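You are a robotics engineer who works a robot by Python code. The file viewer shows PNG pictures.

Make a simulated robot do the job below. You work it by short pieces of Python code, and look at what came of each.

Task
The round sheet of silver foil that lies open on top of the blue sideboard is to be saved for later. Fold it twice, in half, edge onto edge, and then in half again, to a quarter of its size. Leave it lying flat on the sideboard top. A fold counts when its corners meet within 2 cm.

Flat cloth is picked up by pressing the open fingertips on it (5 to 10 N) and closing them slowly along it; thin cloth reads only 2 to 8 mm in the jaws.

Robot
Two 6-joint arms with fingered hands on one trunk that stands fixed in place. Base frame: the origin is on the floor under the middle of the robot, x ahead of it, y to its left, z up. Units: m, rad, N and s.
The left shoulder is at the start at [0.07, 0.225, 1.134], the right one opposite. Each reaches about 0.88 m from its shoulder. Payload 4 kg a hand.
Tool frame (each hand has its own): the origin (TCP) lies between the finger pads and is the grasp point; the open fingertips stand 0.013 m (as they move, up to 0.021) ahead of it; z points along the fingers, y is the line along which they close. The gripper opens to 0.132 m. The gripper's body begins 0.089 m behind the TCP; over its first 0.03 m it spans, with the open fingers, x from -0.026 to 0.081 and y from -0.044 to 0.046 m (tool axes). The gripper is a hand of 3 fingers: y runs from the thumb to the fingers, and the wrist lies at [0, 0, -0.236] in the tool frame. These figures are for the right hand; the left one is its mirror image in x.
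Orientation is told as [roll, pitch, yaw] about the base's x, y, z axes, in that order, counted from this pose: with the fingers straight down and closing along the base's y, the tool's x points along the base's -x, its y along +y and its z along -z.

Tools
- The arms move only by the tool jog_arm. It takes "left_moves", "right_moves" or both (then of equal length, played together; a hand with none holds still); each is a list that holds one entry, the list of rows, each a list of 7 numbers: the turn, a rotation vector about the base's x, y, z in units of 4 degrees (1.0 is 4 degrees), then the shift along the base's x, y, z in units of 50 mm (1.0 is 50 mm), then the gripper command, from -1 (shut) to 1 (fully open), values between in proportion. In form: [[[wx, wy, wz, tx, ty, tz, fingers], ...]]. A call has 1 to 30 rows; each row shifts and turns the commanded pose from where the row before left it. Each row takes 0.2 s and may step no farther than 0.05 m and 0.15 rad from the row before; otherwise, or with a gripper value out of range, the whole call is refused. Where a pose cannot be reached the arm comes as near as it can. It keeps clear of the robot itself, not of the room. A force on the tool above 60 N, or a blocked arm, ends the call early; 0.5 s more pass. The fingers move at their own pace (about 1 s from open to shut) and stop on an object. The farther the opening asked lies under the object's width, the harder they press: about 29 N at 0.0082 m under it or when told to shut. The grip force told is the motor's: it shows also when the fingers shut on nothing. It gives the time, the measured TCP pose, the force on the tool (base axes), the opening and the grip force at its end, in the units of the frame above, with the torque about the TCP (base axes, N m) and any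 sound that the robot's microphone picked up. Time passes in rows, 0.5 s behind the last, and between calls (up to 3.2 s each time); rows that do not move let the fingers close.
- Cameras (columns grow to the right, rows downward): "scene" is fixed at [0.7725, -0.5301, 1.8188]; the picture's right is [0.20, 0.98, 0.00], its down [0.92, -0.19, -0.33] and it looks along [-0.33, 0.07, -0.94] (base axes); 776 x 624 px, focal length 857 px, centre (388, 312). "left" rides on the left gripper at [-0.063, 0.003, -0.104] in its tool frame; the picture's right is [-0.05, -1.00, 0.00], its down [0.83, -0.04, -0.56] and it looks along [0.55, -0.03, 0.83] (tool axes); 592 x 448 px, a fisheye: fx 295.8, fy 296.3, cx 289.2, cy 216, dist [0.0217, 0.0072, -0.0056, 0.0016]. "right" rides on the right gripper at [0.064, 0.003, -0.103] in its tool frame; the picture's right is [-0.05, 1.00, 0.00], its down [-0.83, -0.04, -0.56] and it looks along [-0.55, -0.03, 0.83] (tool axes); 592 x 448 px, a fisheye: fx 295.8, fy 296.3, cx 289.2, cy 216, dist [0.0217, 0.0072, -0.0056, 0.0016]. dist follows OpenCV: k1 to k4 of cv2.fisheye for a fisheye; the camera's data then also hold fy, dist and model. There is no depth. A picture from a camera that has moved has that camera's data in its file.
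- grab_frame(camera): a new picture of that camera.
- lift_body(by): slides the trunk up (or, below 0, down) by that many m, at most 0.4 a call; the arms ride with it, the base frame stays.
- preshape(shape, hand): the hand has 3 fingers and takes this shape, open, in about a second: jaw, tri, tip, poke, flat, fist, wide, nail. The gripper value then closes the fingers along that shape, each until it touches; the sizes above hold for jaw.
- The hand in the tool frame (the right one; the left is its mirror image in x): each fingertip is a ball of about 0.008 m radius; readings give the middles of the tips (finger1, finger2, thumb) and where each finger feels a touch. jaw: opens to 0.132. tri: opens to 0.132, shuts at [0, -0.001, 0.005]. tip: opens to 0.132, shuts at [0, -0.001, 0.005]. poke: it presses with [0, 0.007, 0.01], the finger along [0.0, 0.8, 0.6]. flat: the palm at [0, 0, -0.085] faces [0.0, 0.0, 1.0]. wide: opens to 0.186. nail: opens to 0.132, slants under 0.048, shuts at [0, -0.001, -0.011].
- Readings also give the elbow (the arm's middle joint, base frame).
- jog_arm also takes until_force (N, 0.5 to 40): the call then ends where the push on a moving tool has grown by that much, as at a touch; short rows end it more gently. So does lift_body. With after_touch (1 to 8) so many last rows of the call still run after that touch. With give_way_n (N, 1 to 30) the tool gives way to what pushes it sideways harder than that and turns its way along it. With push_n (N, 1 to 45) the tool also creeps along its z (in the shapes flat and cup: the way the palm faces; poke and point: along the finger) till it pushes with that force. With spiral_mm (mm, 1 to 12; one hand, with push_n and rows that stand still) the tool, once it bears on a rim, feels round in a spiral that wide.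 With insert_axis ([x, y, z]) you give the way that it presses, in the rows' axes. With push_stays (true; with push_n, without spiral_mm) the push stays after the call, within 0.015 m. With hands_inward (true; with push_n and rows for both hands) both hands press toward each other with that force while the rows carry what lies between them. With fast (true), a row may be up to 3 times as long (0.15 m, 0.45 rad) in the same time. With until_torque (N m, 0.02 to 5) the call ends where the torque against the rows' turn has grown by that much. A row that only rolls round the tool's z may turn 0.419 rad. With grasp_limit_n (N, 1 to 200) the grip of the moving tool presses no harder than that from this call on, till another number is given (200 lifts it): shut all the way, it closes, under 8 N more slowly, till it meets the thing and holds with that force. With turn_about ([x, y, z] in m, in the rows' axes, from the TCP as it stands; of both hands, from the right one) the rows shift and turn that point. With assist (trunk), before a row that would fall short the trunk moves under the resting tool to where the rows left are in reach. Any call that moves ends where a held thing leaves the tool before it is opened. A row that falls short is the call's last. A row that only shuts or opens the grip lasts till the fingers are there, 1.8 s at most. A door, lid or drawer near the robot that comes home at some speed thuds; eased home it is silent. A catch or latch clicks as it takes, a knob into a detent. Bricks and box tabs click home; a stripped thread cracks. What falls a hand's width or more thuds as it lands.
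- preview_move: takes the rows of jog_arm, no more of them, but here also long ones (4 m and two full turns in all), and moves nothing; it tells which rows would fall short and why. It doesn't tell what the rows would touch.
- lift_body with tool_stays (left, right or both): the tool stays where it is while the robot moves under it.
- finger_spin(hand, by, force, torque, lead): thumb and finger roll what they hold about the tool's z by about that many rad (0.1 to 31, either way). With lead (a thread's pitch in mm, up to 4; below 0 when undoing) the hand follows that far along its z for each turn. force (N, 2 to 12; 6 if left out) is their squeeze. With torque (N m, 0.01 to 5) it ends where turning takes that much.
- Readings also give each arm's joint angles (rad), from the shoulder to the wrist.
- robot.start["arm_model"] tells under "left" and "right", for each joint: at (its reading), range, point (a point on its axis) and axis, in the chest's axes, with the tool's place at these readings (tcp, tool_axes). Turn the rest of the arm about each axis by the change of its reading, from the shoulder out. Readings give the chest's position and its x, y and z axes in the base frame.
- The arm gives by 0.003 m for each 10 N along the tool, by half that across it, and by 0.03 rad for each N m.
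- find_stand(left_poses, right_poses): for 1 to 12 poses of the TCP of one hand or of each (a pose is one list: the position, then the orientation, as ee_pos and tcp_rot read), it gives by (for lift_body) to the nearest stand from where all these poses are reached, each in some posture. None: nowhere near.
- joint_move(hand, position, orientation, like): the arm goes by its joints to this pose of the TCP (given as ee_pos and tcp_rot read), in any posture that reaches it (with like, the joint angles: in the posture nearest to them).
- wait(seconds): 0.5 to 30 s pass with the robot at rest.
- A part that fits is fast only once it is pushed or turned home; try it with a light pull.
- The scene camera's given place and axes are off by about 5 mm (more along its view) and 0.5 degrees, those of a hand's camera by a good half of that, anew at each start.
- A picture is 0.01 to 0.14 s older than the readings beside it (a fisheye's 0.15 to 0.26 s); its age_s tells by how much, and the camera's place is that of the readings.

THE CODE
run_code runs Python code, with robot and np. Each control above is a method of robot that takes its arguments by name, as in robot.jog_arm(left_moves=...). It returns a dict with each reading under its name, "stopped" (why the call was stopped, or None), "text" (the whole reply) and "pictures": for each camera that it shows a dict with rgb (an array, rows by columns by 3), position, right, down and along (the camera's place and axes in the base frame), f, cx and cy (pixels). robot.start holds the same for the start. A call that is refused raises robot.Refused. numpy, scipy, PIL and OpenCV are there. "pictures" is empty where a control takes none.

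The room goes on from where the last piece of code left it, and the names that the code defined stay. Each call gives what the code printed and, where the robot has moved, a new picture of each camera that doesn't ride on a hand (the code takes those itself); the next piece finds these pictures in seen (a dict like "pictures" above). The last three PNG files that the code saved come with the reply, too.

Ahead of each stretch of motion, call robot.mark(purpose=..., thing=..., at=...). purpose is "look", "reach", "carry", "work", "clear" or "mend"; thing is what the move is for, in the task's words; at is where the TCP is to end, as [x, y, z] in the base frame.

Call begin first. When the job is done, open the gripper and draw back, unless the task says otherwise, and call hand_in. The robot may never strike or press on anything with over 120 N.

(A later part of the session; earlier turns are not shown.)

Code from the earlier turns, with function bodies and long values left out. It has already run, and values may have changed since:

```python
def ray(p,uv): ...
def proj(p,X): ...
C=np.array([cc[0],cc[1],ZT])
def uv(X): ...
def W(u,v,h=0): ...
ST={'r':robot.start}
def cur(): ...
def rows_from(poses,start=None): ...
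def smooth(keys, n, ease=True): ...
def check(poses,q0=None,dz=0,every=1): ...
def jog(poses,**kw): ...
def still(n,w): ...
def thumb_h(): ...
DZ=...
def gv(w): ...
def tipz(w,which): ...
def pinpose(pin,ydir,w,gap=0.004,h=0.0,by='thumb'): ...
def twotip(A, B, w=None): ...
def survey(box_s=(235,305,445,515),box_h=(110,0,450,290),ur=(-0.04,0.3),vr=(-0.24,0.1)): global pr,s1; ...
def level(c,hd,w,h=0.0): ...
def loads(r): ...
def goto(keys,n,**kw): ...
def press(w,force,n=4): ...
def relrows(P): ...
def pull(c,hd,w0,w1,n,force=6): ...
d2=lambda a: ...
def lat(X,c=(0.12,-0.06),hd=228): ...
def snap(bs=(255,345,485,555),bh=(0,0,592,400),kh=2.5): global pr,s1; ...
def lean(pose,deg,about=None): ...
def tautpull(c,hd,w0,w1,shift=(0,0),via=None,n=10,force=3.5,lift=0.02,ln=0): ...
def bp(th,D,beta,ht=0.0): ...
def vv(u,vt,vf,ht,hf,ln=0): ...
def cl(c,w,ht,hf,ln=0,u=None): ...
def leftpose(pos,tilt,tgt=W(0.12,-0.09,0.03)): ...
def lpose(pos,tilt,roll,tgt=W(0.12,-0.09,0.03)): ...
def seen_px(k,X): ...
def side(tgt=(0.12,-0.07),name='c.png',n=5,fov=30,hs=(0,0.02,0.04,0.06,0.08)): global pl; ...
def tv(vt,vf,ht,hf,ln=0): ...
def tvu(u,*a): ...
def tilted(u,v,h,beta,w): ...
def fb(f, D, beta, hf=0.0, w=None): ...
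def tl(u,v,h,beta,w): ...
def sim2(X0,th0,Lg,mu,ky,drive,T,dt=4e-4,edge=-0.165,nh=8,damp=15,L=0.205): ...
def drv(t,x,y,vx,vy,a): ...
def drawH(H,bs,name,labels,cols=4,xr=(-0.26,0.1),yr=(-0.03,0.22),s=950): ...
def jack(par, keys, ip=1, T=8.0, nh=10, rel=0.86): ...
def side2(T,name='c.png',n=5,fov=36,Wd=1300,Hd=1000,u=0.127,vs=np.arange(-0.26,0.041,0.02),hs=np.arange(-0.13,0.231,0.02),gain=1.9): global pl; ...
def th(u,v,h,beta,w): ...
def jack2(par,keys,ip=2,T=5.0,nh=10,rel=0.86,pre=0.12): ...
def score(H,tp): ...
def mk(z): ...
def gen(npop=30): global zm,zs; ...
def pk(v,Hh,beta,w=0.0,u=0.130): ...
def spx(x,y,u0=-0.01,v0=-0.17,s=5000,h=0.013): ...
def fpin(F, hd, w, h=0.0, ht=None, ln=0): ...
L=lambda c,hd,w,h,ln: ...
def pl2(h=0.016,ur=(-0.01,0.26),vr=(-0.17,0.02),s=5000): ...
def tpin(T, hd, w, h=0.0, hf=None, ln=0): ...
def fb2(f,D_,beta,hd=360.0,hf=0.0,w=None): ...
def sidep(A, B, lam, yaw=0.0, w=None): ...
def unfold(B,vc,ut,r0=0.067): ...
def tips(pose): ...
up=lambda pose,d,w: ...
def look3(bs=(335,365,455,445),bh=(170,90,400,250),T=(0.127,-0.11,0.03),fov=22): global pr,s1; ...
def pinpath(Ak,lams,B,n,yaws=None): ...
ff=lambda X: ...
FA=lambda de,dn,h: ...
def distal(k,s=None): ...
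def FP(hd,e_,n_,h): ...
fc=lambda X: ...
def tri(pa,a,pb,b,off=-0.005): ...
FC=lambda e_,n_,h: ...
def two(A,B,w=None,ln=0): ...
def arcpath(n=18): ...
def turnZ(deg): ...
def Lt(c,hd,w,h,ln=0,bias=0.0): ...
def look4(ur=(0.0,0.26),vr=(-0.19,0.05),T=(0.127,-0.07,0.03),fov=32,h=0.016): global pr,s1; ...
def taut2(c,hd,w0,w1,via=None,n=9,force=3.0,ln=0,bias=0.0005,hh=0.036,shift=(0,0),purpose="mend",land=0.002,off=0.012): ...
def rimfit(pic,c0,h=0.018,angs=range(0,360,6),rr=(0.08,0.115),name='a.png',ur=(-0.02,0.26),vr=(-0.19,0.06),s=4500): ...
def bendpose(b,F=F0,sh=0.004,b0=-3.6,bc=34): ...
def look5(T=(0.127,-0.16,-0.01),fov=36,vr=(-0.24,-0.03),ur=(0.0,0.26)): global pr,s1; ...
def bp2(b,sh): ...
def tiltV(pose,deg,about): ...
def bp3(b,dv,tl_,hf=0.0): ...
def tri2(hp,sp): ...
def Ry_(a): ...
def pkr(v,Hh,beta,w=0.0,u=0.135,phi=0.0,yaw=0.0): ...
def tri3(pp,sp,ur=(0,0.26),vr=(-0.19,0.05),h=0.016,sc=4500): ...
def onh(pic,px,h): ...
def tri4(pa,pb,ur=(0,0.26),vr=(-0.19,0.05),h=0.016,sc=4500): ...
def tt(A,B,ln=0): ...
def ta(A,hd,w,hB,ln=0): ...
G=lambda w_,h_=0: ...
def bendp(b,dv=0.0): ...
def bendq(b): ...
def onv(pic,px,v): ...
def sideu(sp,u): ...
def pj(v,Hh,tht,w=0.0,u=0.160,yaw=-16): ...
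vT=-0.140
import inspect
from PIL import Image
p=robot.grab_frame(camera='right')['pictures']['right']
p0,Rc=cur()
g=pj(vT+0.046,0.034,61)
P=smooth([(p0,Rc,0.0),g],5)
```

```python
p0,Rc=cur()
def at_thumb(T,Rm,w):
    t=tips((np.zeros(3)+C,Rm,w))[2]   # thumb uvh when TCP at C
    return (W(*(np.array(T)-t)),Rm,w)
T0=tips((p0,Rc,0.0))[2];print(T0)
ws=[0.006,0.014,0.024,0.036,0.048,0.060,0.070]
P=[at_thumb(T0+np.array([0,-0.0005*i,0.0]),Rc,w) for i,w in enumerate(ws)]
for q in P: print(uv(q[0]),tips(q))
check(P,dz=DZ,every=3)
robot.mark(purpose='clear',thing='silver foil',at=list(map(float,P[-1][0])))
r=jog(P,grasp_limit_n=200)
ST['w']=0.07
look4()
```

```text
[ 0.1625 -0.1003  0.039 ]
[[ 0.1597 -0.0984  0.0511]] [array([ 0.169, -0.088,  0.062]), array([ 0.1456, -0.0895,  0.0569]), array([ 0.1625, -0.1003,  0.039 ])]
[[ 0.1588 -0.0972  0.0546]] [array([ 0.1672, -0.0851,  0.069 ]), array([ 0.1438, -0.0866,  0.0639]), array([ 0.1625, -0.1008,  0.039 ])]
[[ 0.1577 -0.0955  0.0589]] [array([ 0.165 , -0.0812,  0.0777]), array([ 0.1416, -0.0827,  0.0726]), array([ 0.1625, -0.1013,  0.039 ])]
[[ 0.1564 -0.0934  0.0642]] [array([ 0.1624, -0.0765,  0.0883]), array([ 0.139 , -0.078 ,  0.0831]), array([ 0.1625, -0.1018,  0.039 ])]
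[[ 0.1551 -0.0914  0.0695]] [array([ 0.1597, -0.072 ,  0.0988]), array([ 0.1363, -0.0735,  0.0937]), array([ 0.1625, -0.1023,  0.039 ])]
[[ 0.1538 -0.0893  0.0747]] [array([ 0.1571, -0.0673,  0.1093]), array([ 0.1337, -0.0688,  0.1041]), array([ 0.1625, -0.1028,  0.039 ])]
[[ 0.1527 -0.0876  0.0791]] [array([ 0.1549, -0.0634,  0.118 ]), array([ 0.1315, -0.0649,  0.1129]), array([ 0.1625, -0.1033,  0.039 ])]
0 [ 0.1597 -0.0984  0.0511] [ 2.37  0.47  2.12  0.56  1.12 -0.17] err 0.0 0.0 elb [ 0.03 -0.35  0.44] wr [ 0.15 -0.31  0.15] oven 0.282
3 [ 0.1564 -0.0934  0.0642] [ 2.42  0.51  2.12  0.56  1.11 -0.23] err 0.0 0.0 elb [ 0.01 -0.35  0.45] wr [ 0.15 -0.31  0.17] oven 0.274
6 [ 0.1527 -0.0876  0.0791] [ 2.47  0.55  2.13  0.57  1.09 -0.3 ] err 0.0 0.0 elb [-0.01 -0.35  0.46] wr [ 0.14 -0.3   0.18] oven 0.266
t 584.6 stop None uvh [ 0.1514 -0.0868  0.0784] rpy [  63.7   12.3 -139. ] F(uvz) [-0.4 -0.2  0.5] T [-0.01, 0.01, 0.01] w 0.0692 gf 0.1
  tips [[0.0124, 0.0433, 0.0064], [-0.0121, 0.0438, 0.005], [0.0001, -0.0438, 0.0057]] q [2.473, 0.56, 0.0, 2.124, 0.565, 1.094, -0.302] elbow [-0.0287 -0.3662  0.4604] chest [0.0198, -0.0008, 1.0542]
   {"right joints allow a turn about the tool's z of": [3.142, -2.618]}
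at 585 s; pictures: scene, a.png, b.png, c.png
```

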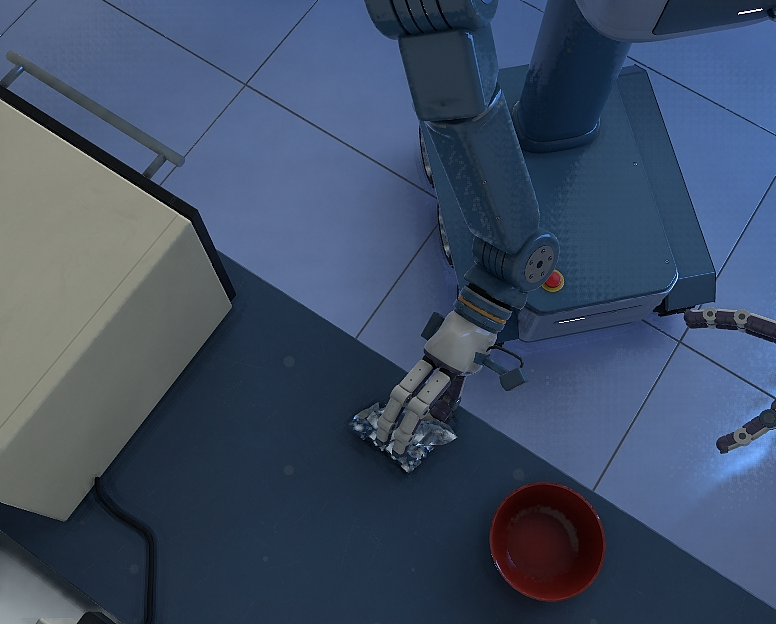

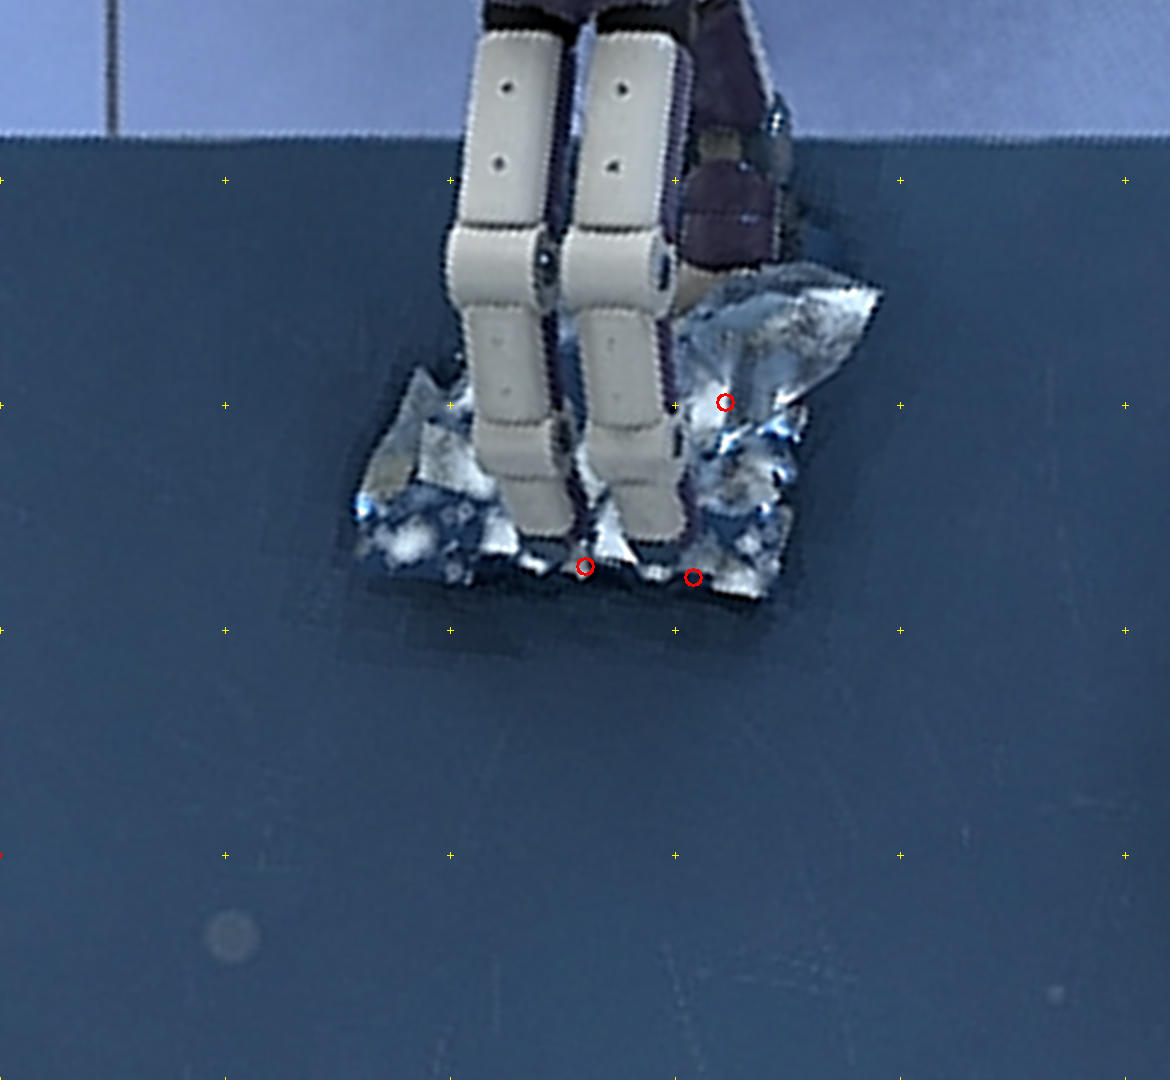

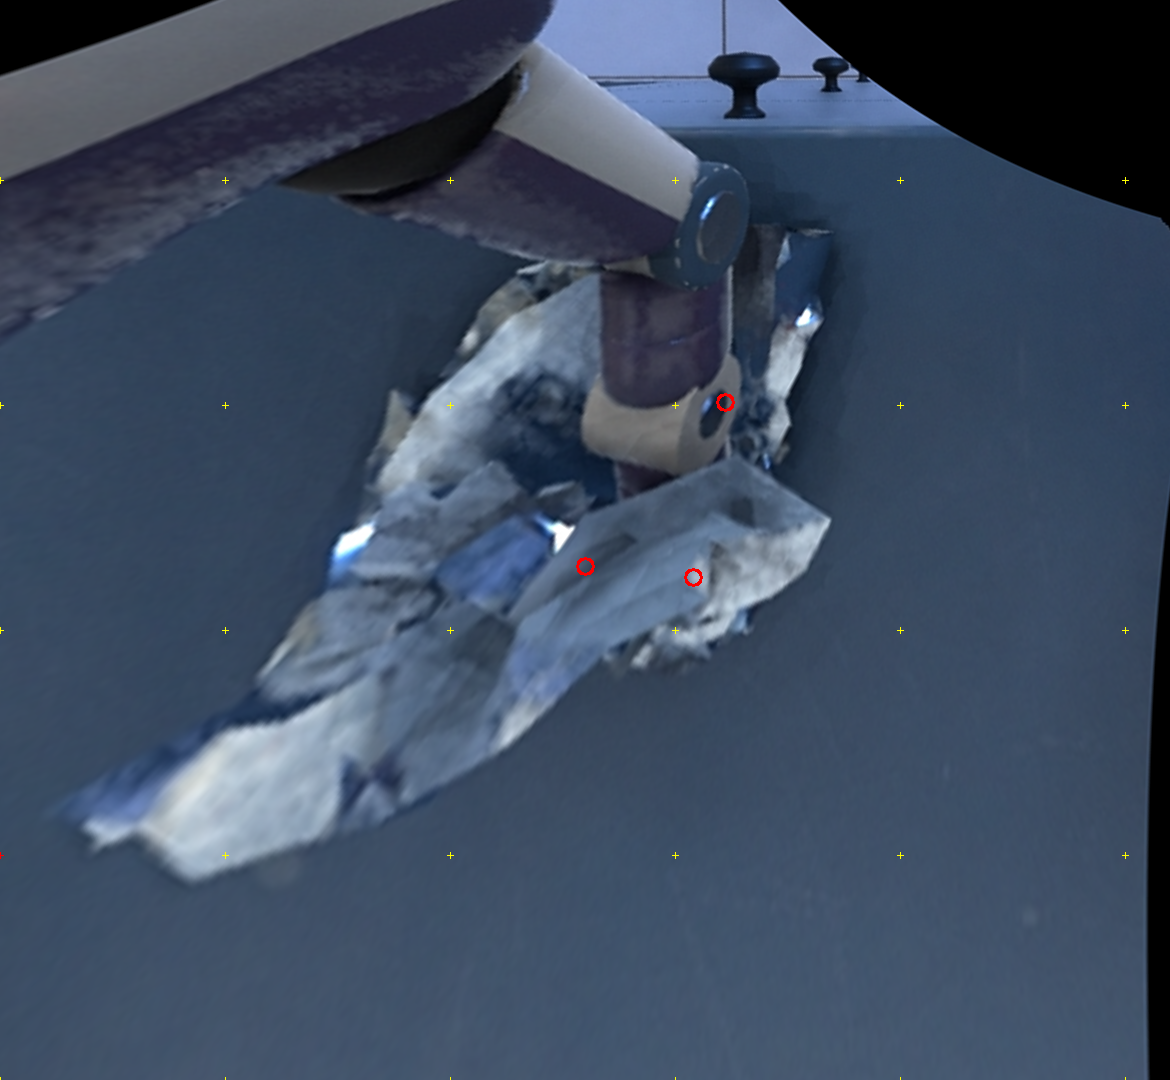

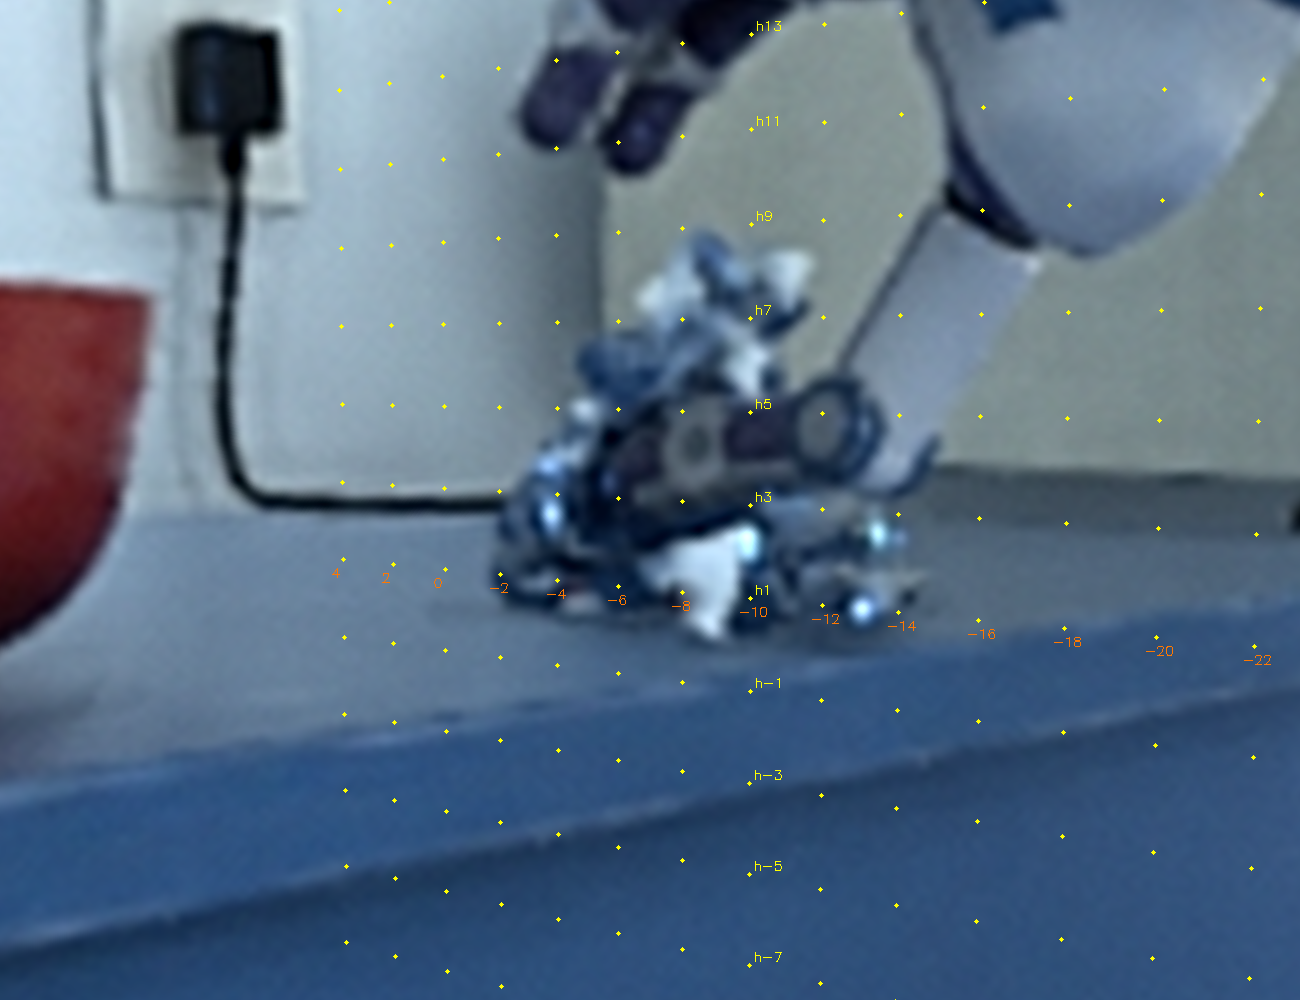

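```python
print('upper corner',tri4((880,291),(828,520)))
print('upper inner rim',tri4((797,265),(735,458)))
print('centre corner',tri4((765,597),(748,625)))
print('lower corner',tri2((830,232),(716,638)))
print('crease -u end', tri4((357,540),(262,685)))
```

```text
upper corner (array([ 0.195 , -0.1182,  0.0681]), array([ 0.1935, -0.1184,  0.0682]))
upper inner rim (array([ 0.1772, -0.1244,  0.0648]), array([ 0.1804, -0.1234,  0.0644]))
centre corner (array([ 0.1676, -0.0601,  0.0245]), array([ 0.169 , -0.0598,  0.0244]))
lower corner (array([ 0.2364, -0.2181,  0.0226]), array([ 0.2505, -0.203 ,  0.0208]))
crease -u end (array([ 0.0804, -0.0699,  0.0414]), array([ 0.0869, -0.0646,  0.0395]))
at 585 s; pictures: none, as the robot has not moved
```

```python
import cv2
p=robot.grab_frame(camera='right')['pictures']['right']
print({k:(v if k!='rgb' else None) for k,v in p.items()})
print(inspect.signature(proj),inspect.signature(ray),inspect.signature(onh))
def toolplane(p,x,yr=(-0.10,0.10),zr=(-0.11,0.04),sc=6000,name='t.png'):
    p0,Rc=cur()
    ys=np.arange(yr[0],yr[1],1/sc);zs=np.arange(zr[1],zr[0],-1/sc)
    Y,Zz=np.meshgrid(ys,zs)
    X=p0+np.stack([np.full_like(Y,x),Y,Zz],-1).reshape(-1,3)@Rc.T
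    d=X-np.array(p['position'])
    c=np.stack([d@np.array(p['right']),d@np.array(p['down']),d@np.array(p['along'])],-1)
    rr=np.hypot(c[:,0],c[:,1]);t=np.arctan2(rr,c[:,2]);k=[0.0217,0.0072,-0.0056,0.0016]
    td=t*(1+k[0]*t**2+k[1]*t**4+k[2]*t**6+k[3]*t**8)
    mx=(289.2+295.8*td*c[:,0]/rr).reshape(Y.shape).astype(np.float32);my=(216+296.3*td*c[:,1]/rr).reshape(Y.shape).astype(np.float32)
    im=cv2.remap(p['rgb'],mx,my,cv2.INTER_CUBIC)
    im=np.clip(255*(im/255.)**0.7,0,255).astype(np.uint8)
    for y in np.arange(yr[0],yr[1]+1e-6,0.01):
        for z in np.arange(zr[0],zr[1]+1e-6,0.01):
            cv2.circle(im,(int((y-yr[0])*sc),int((zr[1]-z)*sc)),2,(255,255,0),-1)
    Image.fromarray(im).save(name)
toolplane(p,0.022,name='t.png')
```

```text
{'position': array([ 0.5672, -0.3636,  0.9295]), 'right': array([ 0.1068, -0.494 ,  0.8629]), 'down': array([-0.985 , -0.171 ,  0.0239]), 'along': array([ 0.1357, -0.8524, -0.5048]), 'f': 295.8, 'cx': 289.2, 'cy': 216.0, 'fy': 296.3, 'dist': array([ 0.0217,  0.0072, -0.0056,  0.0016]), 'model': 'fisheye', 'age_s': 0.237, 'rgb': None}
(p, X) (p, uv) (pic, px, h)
at 585 s; pictures: t.png
```

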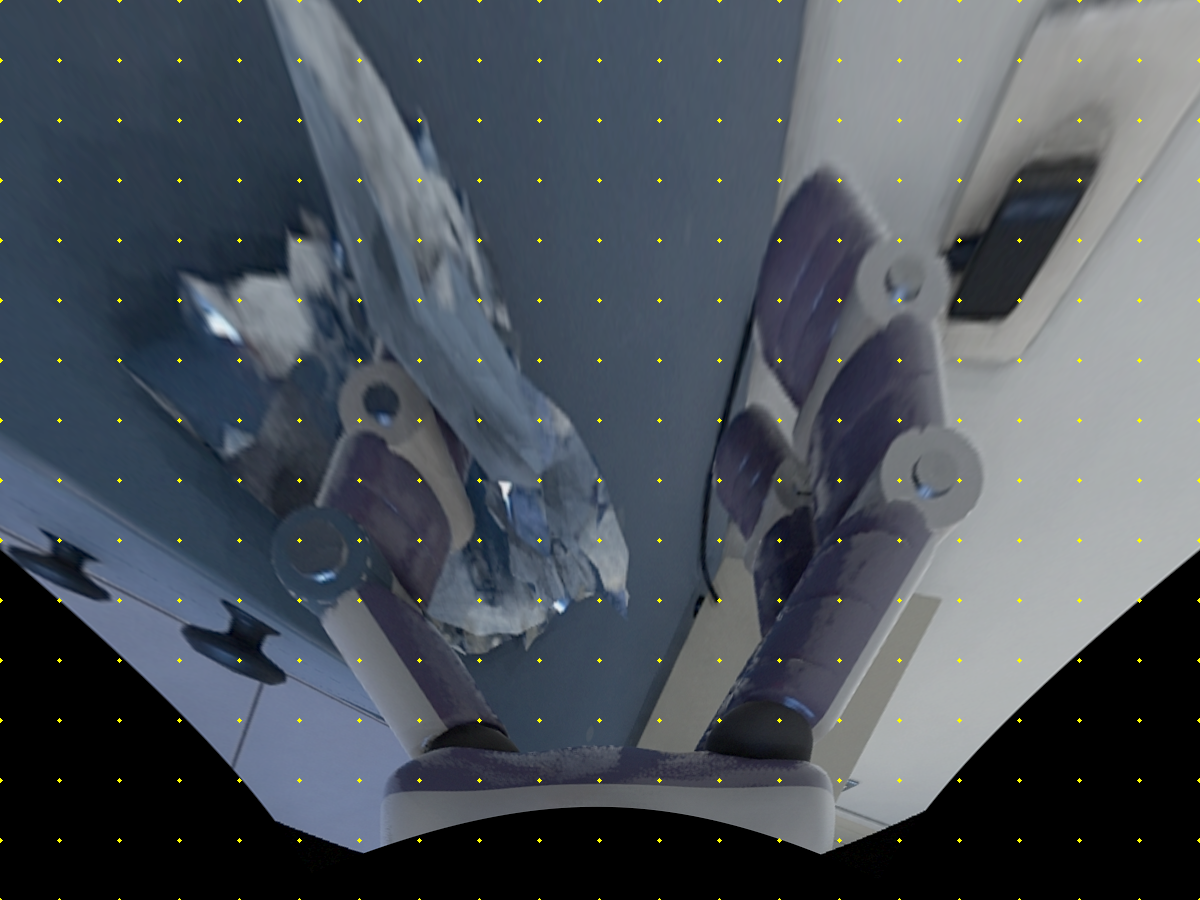

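```python
p0,Rc=cur()
w=0.07
R67=tl(0.145,-0.05,0.1,67,w)[1]
from scipy.spatial.transform import Rotation as Rot, Slerp
sl=Slerp([0,1],Rot.from_matrix([Rc,R67]))
Rm=lambda t: sl(t).as_matrix()
T0=tips((p0,Rc,w))[2]
keys=[(p0,Rc,w),
      at_thumb((T0[0],-0.125,0.039),Rm(0.05),w),
      at_thumb((0.159,-0.149,0.046),Rm(0.2),w),
      at_thumb((0.154,-0.155,0.075),Rm(0.5),w),
      at_thumb((0.149,-0.135,0.105),Rm(0.8),w),
      at_thumb((0.146,-0.085,0.112),Rm(1.0),w),
      at_thumb((0.145,-0.048,0.104),Rm(1.0),w)]
P=smooth(keys,18)
for q in P: print(tips(q)[2],end=' ')
print()
check(P,dz=DZ,every=3)
print(robot.preview_move(right_moves=[rows_from(P)])['text'] if np.ndim(rows_from(P))==2 else robot.preview_move(right_moves=rows_from(P))['text'])
```

```text
[ 0.1613 -0.109   0.0384] [ 0.1613 -0.1168  0.0386] [ 0.1611 -0.126   0.039 ] [ 0.1605 -0.138   0.041 ] [ 0.1593 -0.1483  0.0452] [ 0.1569 -0.1524  0.0543] [ 0.1547 -0.1548  0.0693] [ 0.1531 -0.1532  0.0832] [ 0.151  -0.1448  0.0973] [ 0.1489 -0.1342  0.1053] [ 0.1478 -0.122   0.1084] [ 0.1471 -0.1077  0.1106] [ 0.1465 -0.0936  0.1118] [ 0.1459 -0.0815  0.1119] [ 0.1457 -0.0711  0.1107] [ 0.1454 -0.0619  0.1086] [ 0.1452 -0.0542  0.1062] [ 0.145 -0.048  0.104] 
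0 [ 0.1516 -0.0933  0.0785] [ 2.48  0.55  2.14  0.57  1.11 -0.29] err 0.0 0.0 elb [-0.01 -0.35  0.46] wr [ 0.14 -0.31  0.18] oven 0.268
3 [ 0.1519 -0.1224  0.0814] [ 2.49  0.48  2.23  0.6   1.16 -0.24] err 0.0 0.0 elb [ 0.   -0.36  0.47] wr [ 0.14 -0.34  0.18] oven 0.287
6 [ 0.1492 -0.1398  0.1105] [ 2.59  0.44  2.31  0.67  1.17 -0.33] err 0.0 0.0 elb [ 0.   -0.38  0.49] wr [ 0.14 -0.35  0.21] oven 0.292
9 [ 0.1469 -0.1199  0.147 ] [ 2.69  0.5   2.27  0.72  1.14 -0.57] err 0.0 0.0 elb [-0.03 -0.39  0.5 ] wr [ 0.15 -0.34  0.24] oven 0.285
12 [ 0.1461 -0.0797  0.1537] [ 2.67  0.58  2.14  0.7   1.09 -0.71] err 0.0 0.0 elb [-0.05 -0.38  0.49] wr [ 0.15 -0.3   0.25] oven 0.276
15 [ 0.1454 -0.048   0.1505] [ 2.63  0.61  2.04  0.68  1.04 -0.77] err 0.0 0.0 elb [-0.05 -0.36  0.47] wr [ 0.15 -0.27  0.24] oven 0.262
17 [ 0.145  -0.0341  0.1459] [ 2.6   0.62  1.99  0.67  1.01 -0.78] err 0.0 0.0 elb [-0.05 -0.36  0.47] wr [ 0.14 -0.25  0.24] oven 0.256
every row is in reach
right fingertips at the last pose, as now bent (base frame): [[0.644, -0.516, 0.973], [0.626, -0.532, 0.973], [0.612, -0.499, 0.894]]
at 585 s; pictures: scene
```

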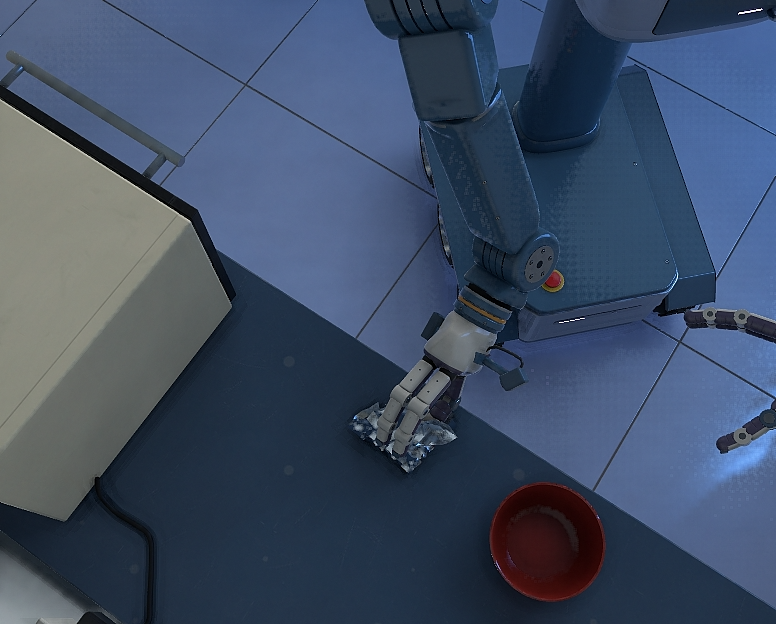

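```python
robot.mark(purpose='reach',thing='silver foil, flap of the second fold',at=list(map(float,P[-1][0])))
r=jog(P)
look4()
```

```text
t 588.7 stop None uvh [ 0.1471 -0.0343  0.1451] rpy [  67.2    0.4 -135.4] F(uvz) [ 0.1  0.5 -0.1] T [-0.01, 0.0, 0.02] w 0.0698 gf 0.0
  tips [[0.0124, 0.0433, 0.0064], [-0.0121, 0.0438, 0.005], [0.0001, -0.0438, 0.0057]] q [2.599, 0.621, 0.0, 1.988, 0.667, 1.011, -0.764] elbow [-0.0643 -0.3734  0.4737] chest [0.0197, -0.0008, 1.0542]
   {"right joints allow a turn about the tool's z of": [3.665, -2.269]}
at 589 s; pictures: scene, a.png, b.png, c.png
```

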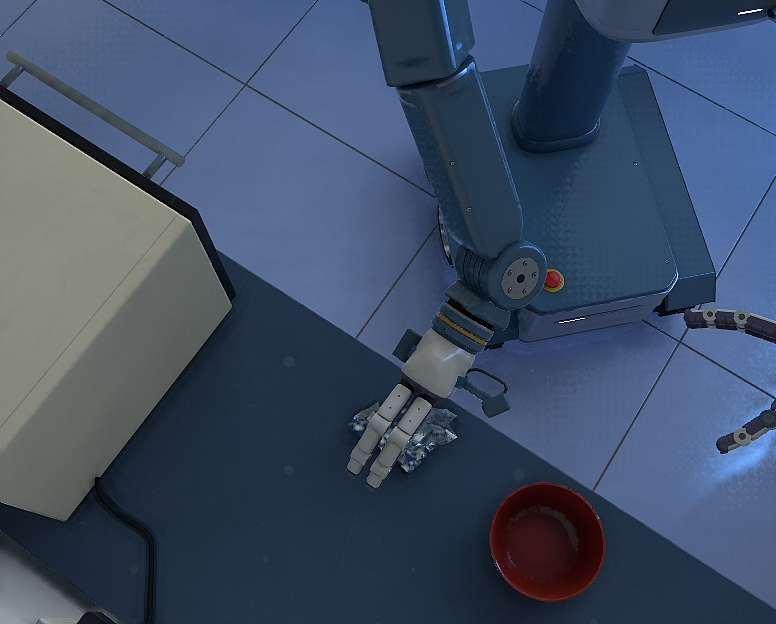

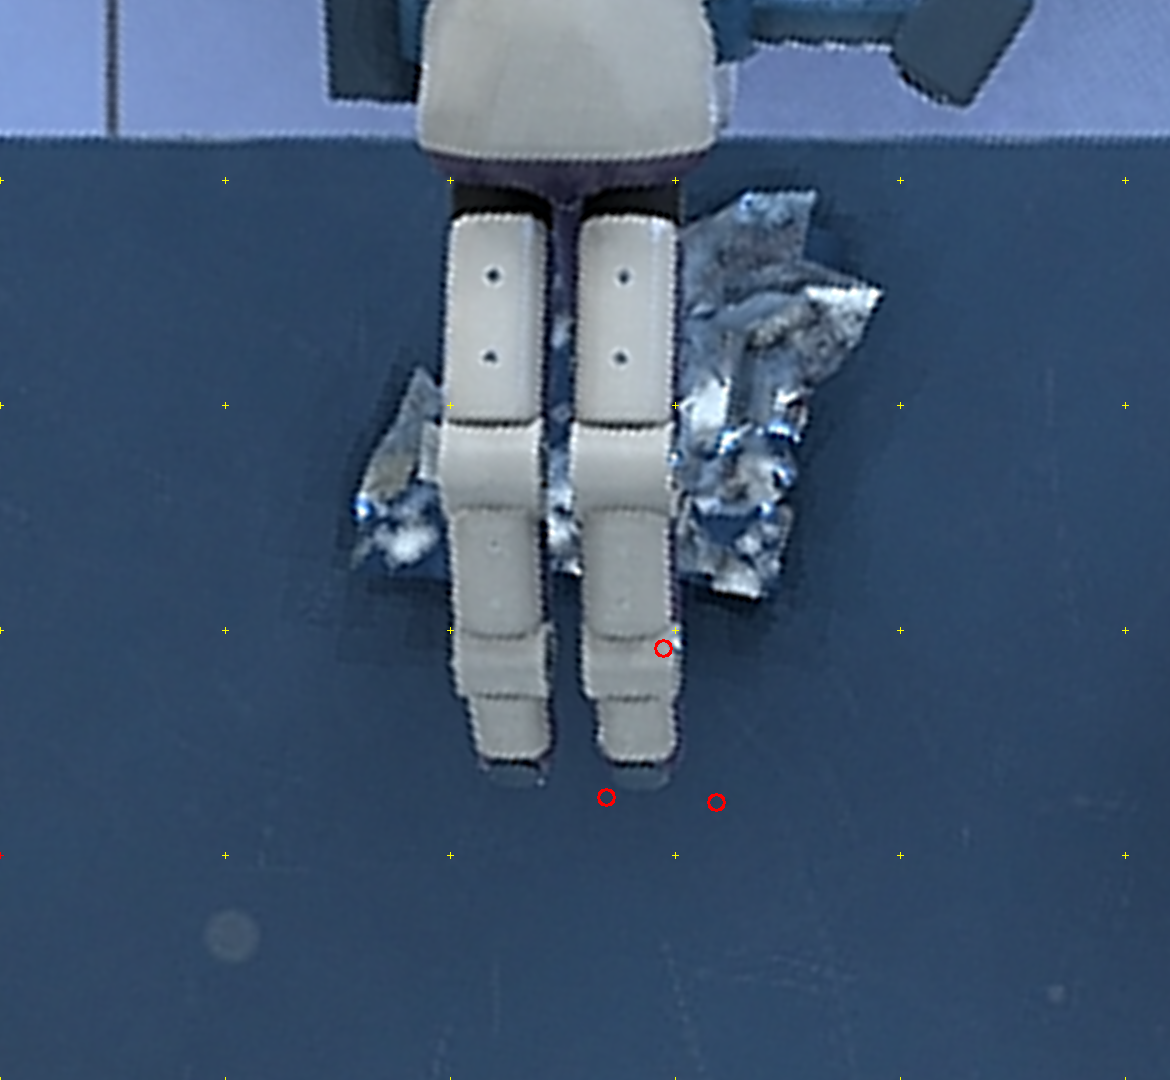

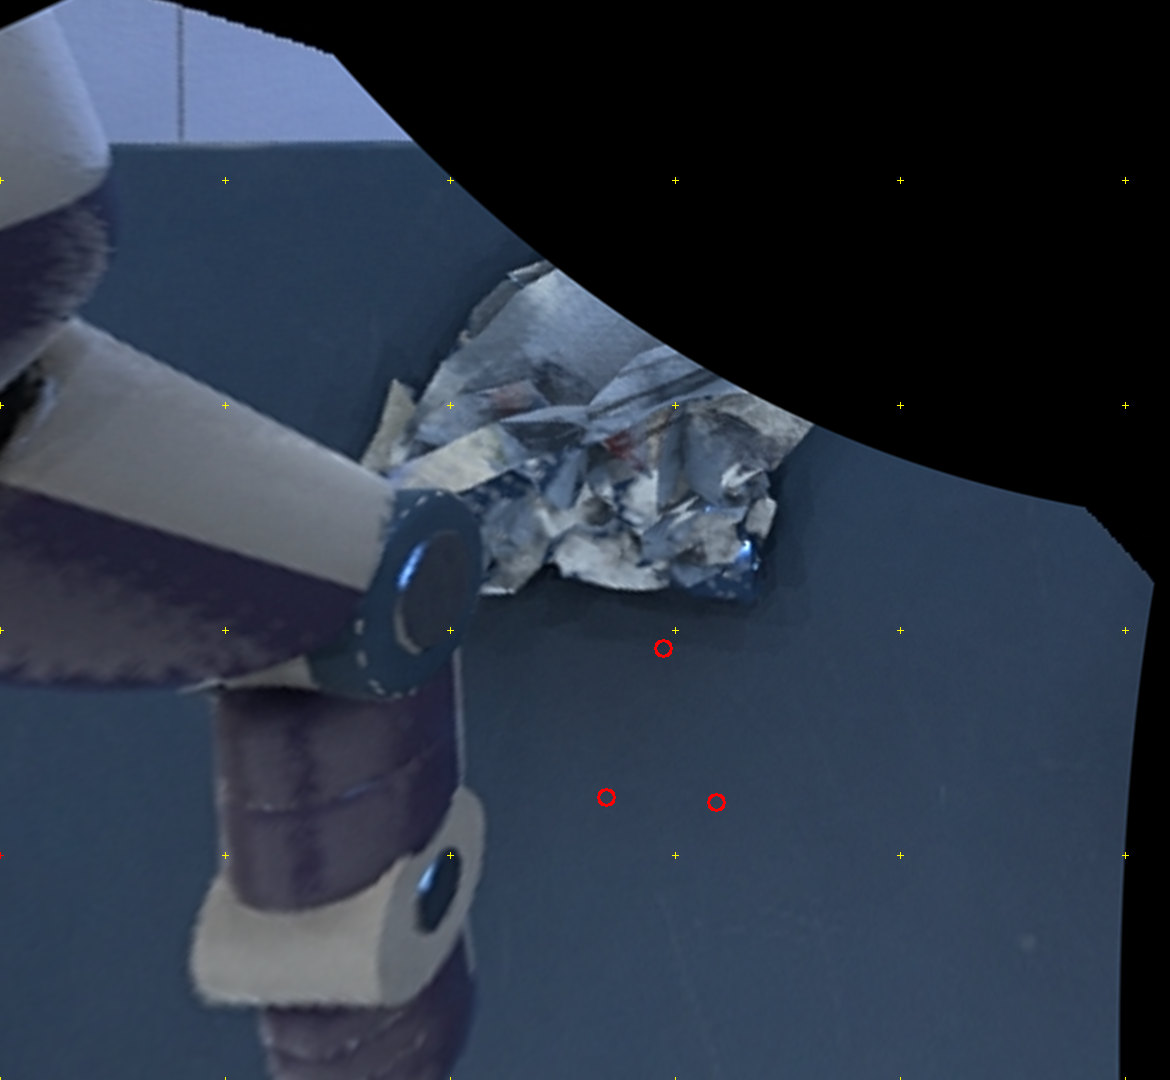

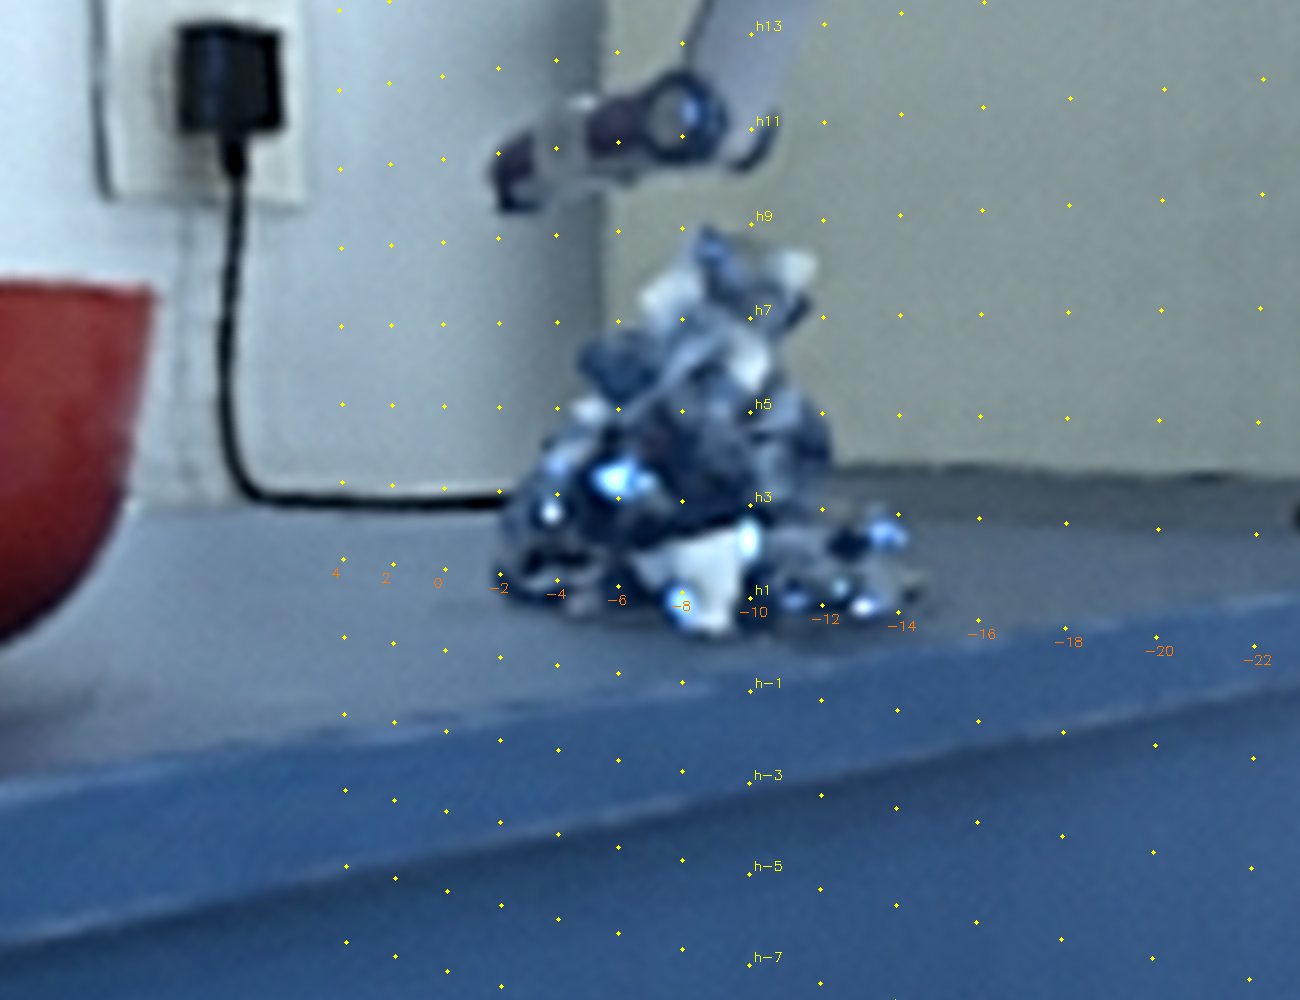

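```python
p0,Rc=cur()
R70=tl(0.145,-0.05,0.1,70,w)[1]
sl=Slerp([0,1],Rot.from_matrix([Rc,R70]))
keys=[(p0,Rc,w),
      at_thumb((0.146,-0.050,0.086),Rm(0.5),w),
      at_thumb((0.145,-0.059,0.069),Rm(1),w),
      at_thumb((0.144,-0.067,0.050),Rm(1),w)]
P=smooth(keys,9)
check(P,dz=DZ,every=4)
robot.mark(purpose='work',thing='silver foil, second fold',at=list(map(float,at_thumb((0.143,-0.071,0.022),R70,w)[0])))
r=jog(P,until_force=4)
look4()
```

```text
0 [ 0.1468 -0.0346  0.1409] [ 2.58  0.61  1.99  0.65  1.02 -0.74] err 0.0 0.0 elb [-0.04 -0.36  0.47] wr [ 0.15 -0.25  0.23] oven 0.257
4 [ 0.1451 -0.0453  0.115 ] [ 2.49  0.59  2.02  0.56  1.11 -0.61] err 0.0 0.0 elb [-0.03 -0.35  0.45] wr [ 0.15 -0.27  0.2 ] oven 0.255
8 [ 0.144  -0.0553  0.0926] [ 2.43  0.57  2.04  0.53  1.15 -0.53] err 0.0 0.0 elb [-0.01 -0.34  0.44] wr [ 0.14 -0.28  0.17] oven 0.256
t 591.4 stop None uvh [ 0.1431 -0.0562  0.0927] rpy [  69.9   -0.1 -135.4] F(uvz) [ 1.  -0.  -0.2] T [-0.02, -0.02, -0.02] w 0.0698 gf 0.0
  tips [[0.0124, 0.0433, 0.0064], [-0.0121, 0.0438, 0.005], [0.0001, -0.0438, 0.0057]] q [2.438, 0.581, 0.0, 2.047, 0.531, 1.154, -0.541] elbow [-0.0289 -0.3562  0.4491] chest [0.02, -0.0008, 1.0542]
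   {"right joints allow a turn about the tool's z of": [3.491, -2.443]}
at 592 s; pictures: scene, a.png, b.png, c.png
```

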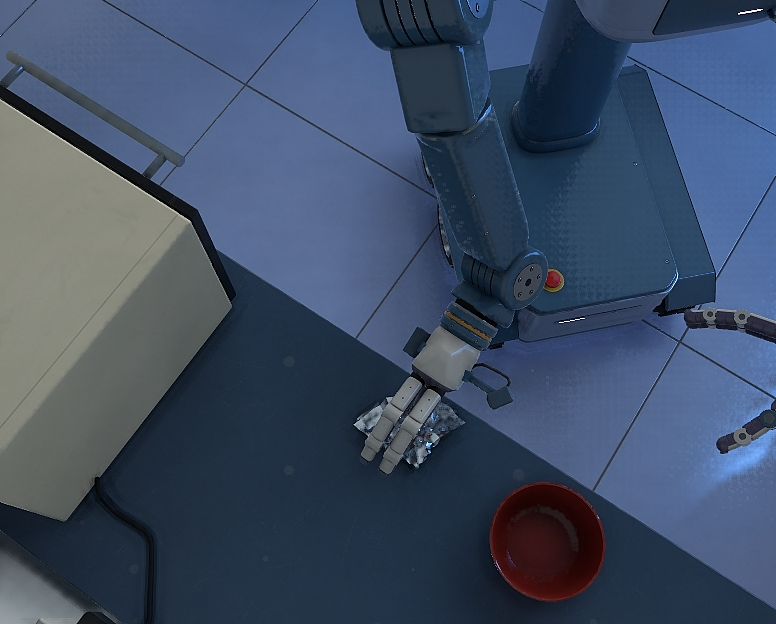

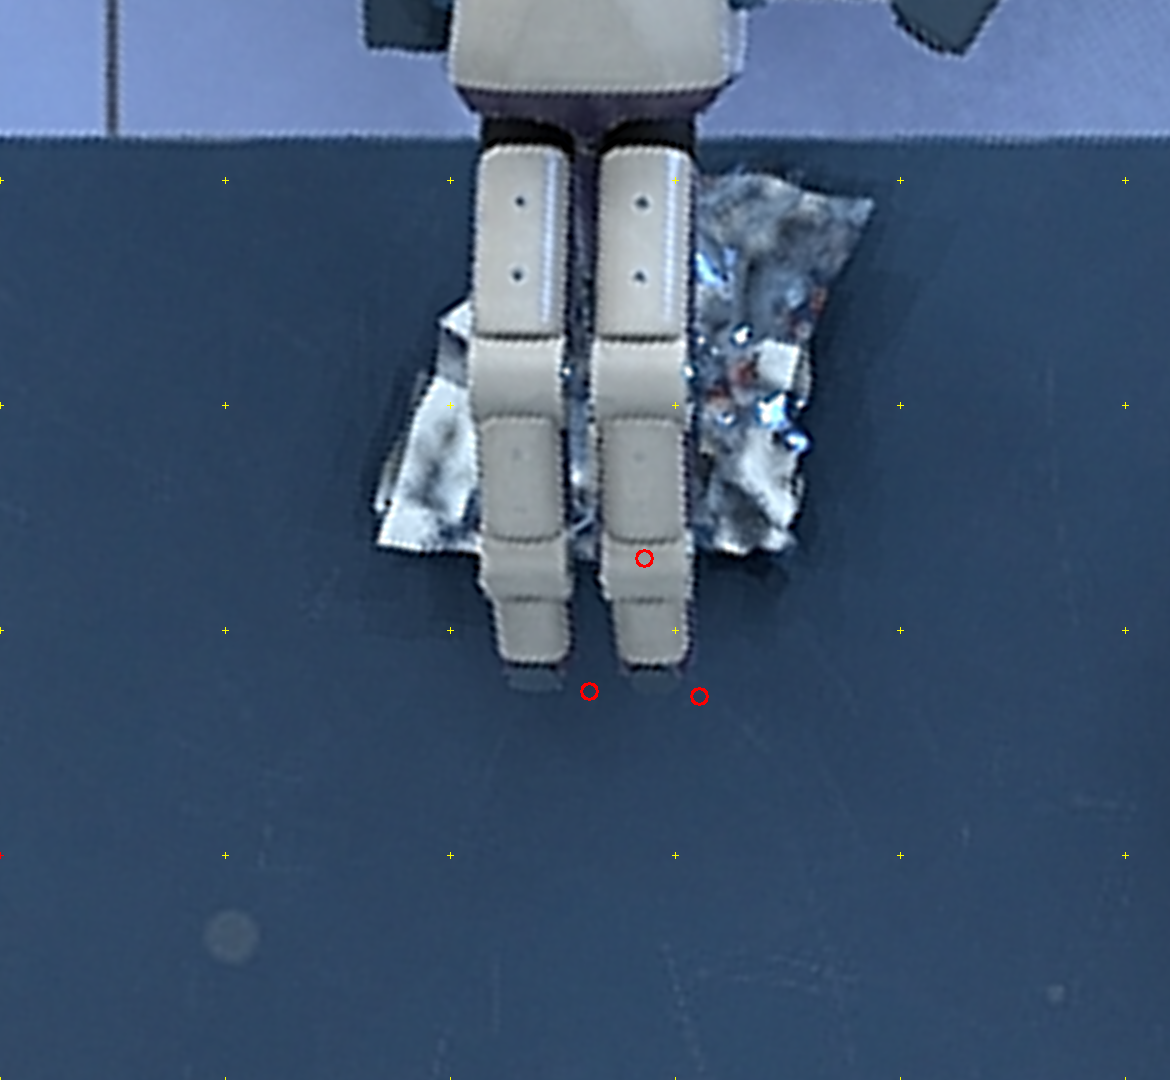

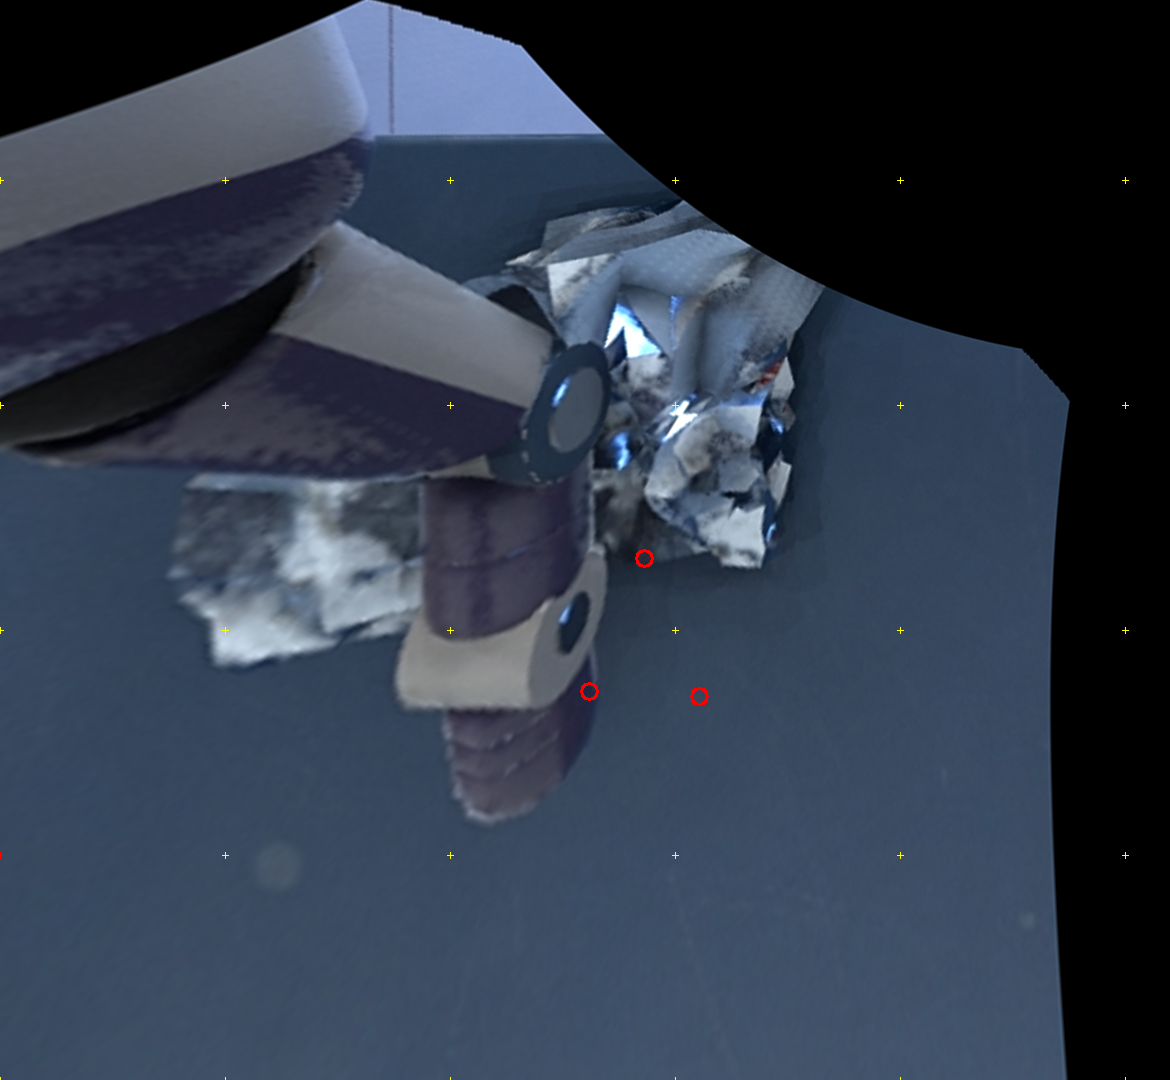

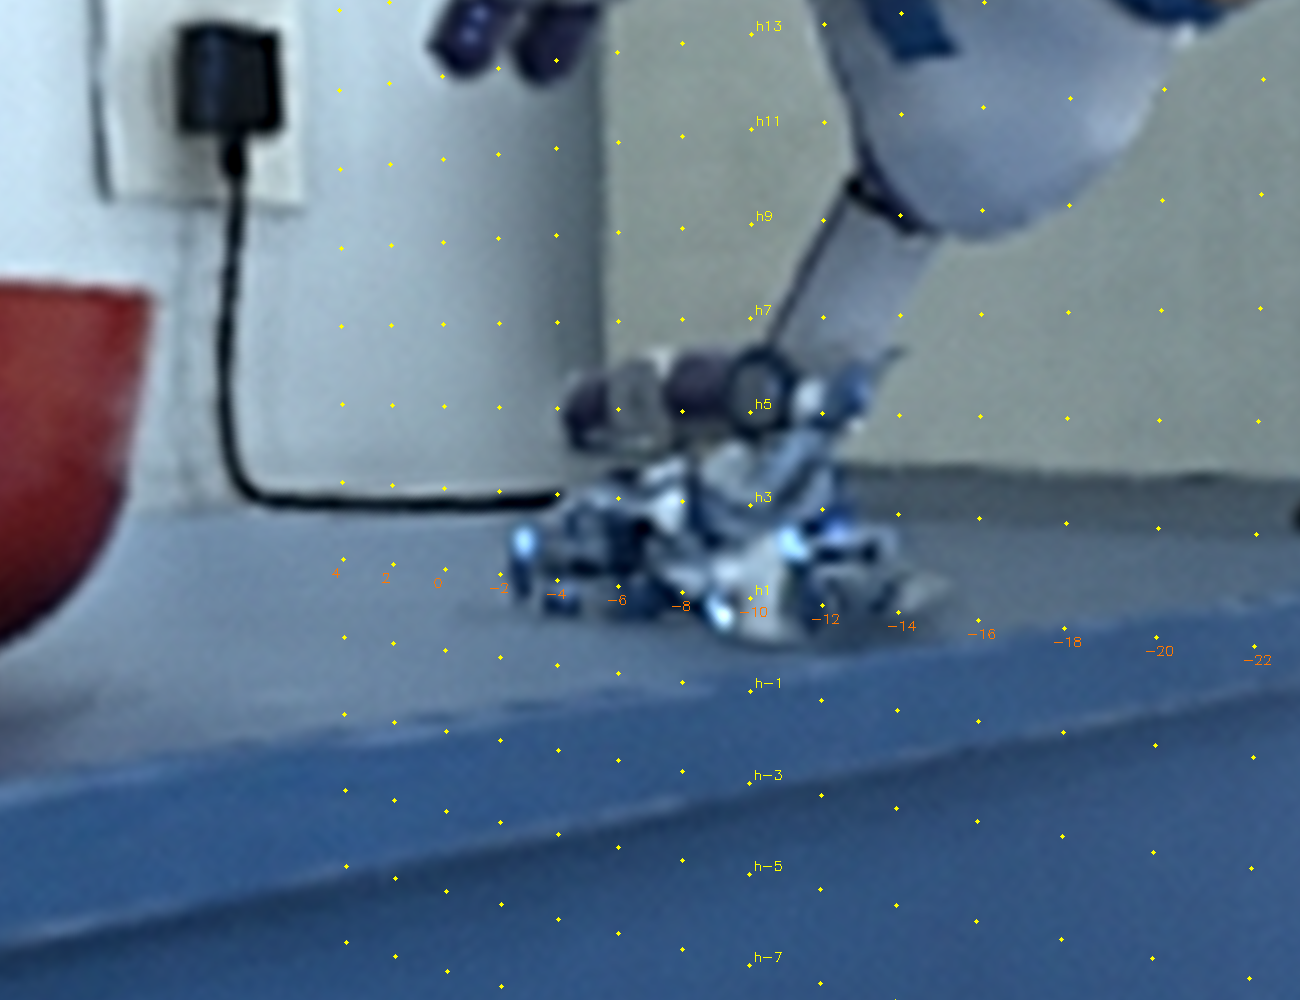

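```python
print('crease -u end',tri4((378,545),(215,665)))
print('wing',tri4((440,322),(190,480)))
print('wing b',tri4((436,380),(172,575)))
print('centre corner',tri4((790,545),(760,567)))
p=robot.grab_frame(camera='right')['pictures']['right']
im=np.clip(255*(p['rgb']/255.)**0.7,0,255).astype(np.uint8)
Image.fromarray(im[40:400,0:420]).resize((1400,1200),Image.BICUBIC).save('r.png')
```

```text
crease -u end (array([ 0.0852, -0.0686,  0.0432]), array([ 0.085 , -0.0688,  0.0432]))
wing (array([ 0.1011, -0.1133,  0.0601]), array([ 0.1033, -0.1099,  0.0591]))
wing b (array([ 0.1004, -0.1007,  0.0613]), array([ 0.1026, -0.0978,  0.0604]))
centre corner (array([ 0.1732, -0.0714,  0.0256]), array([ 0.1718, -0.0717,  0.0258]))
at 592 s; pictures: r.png
```

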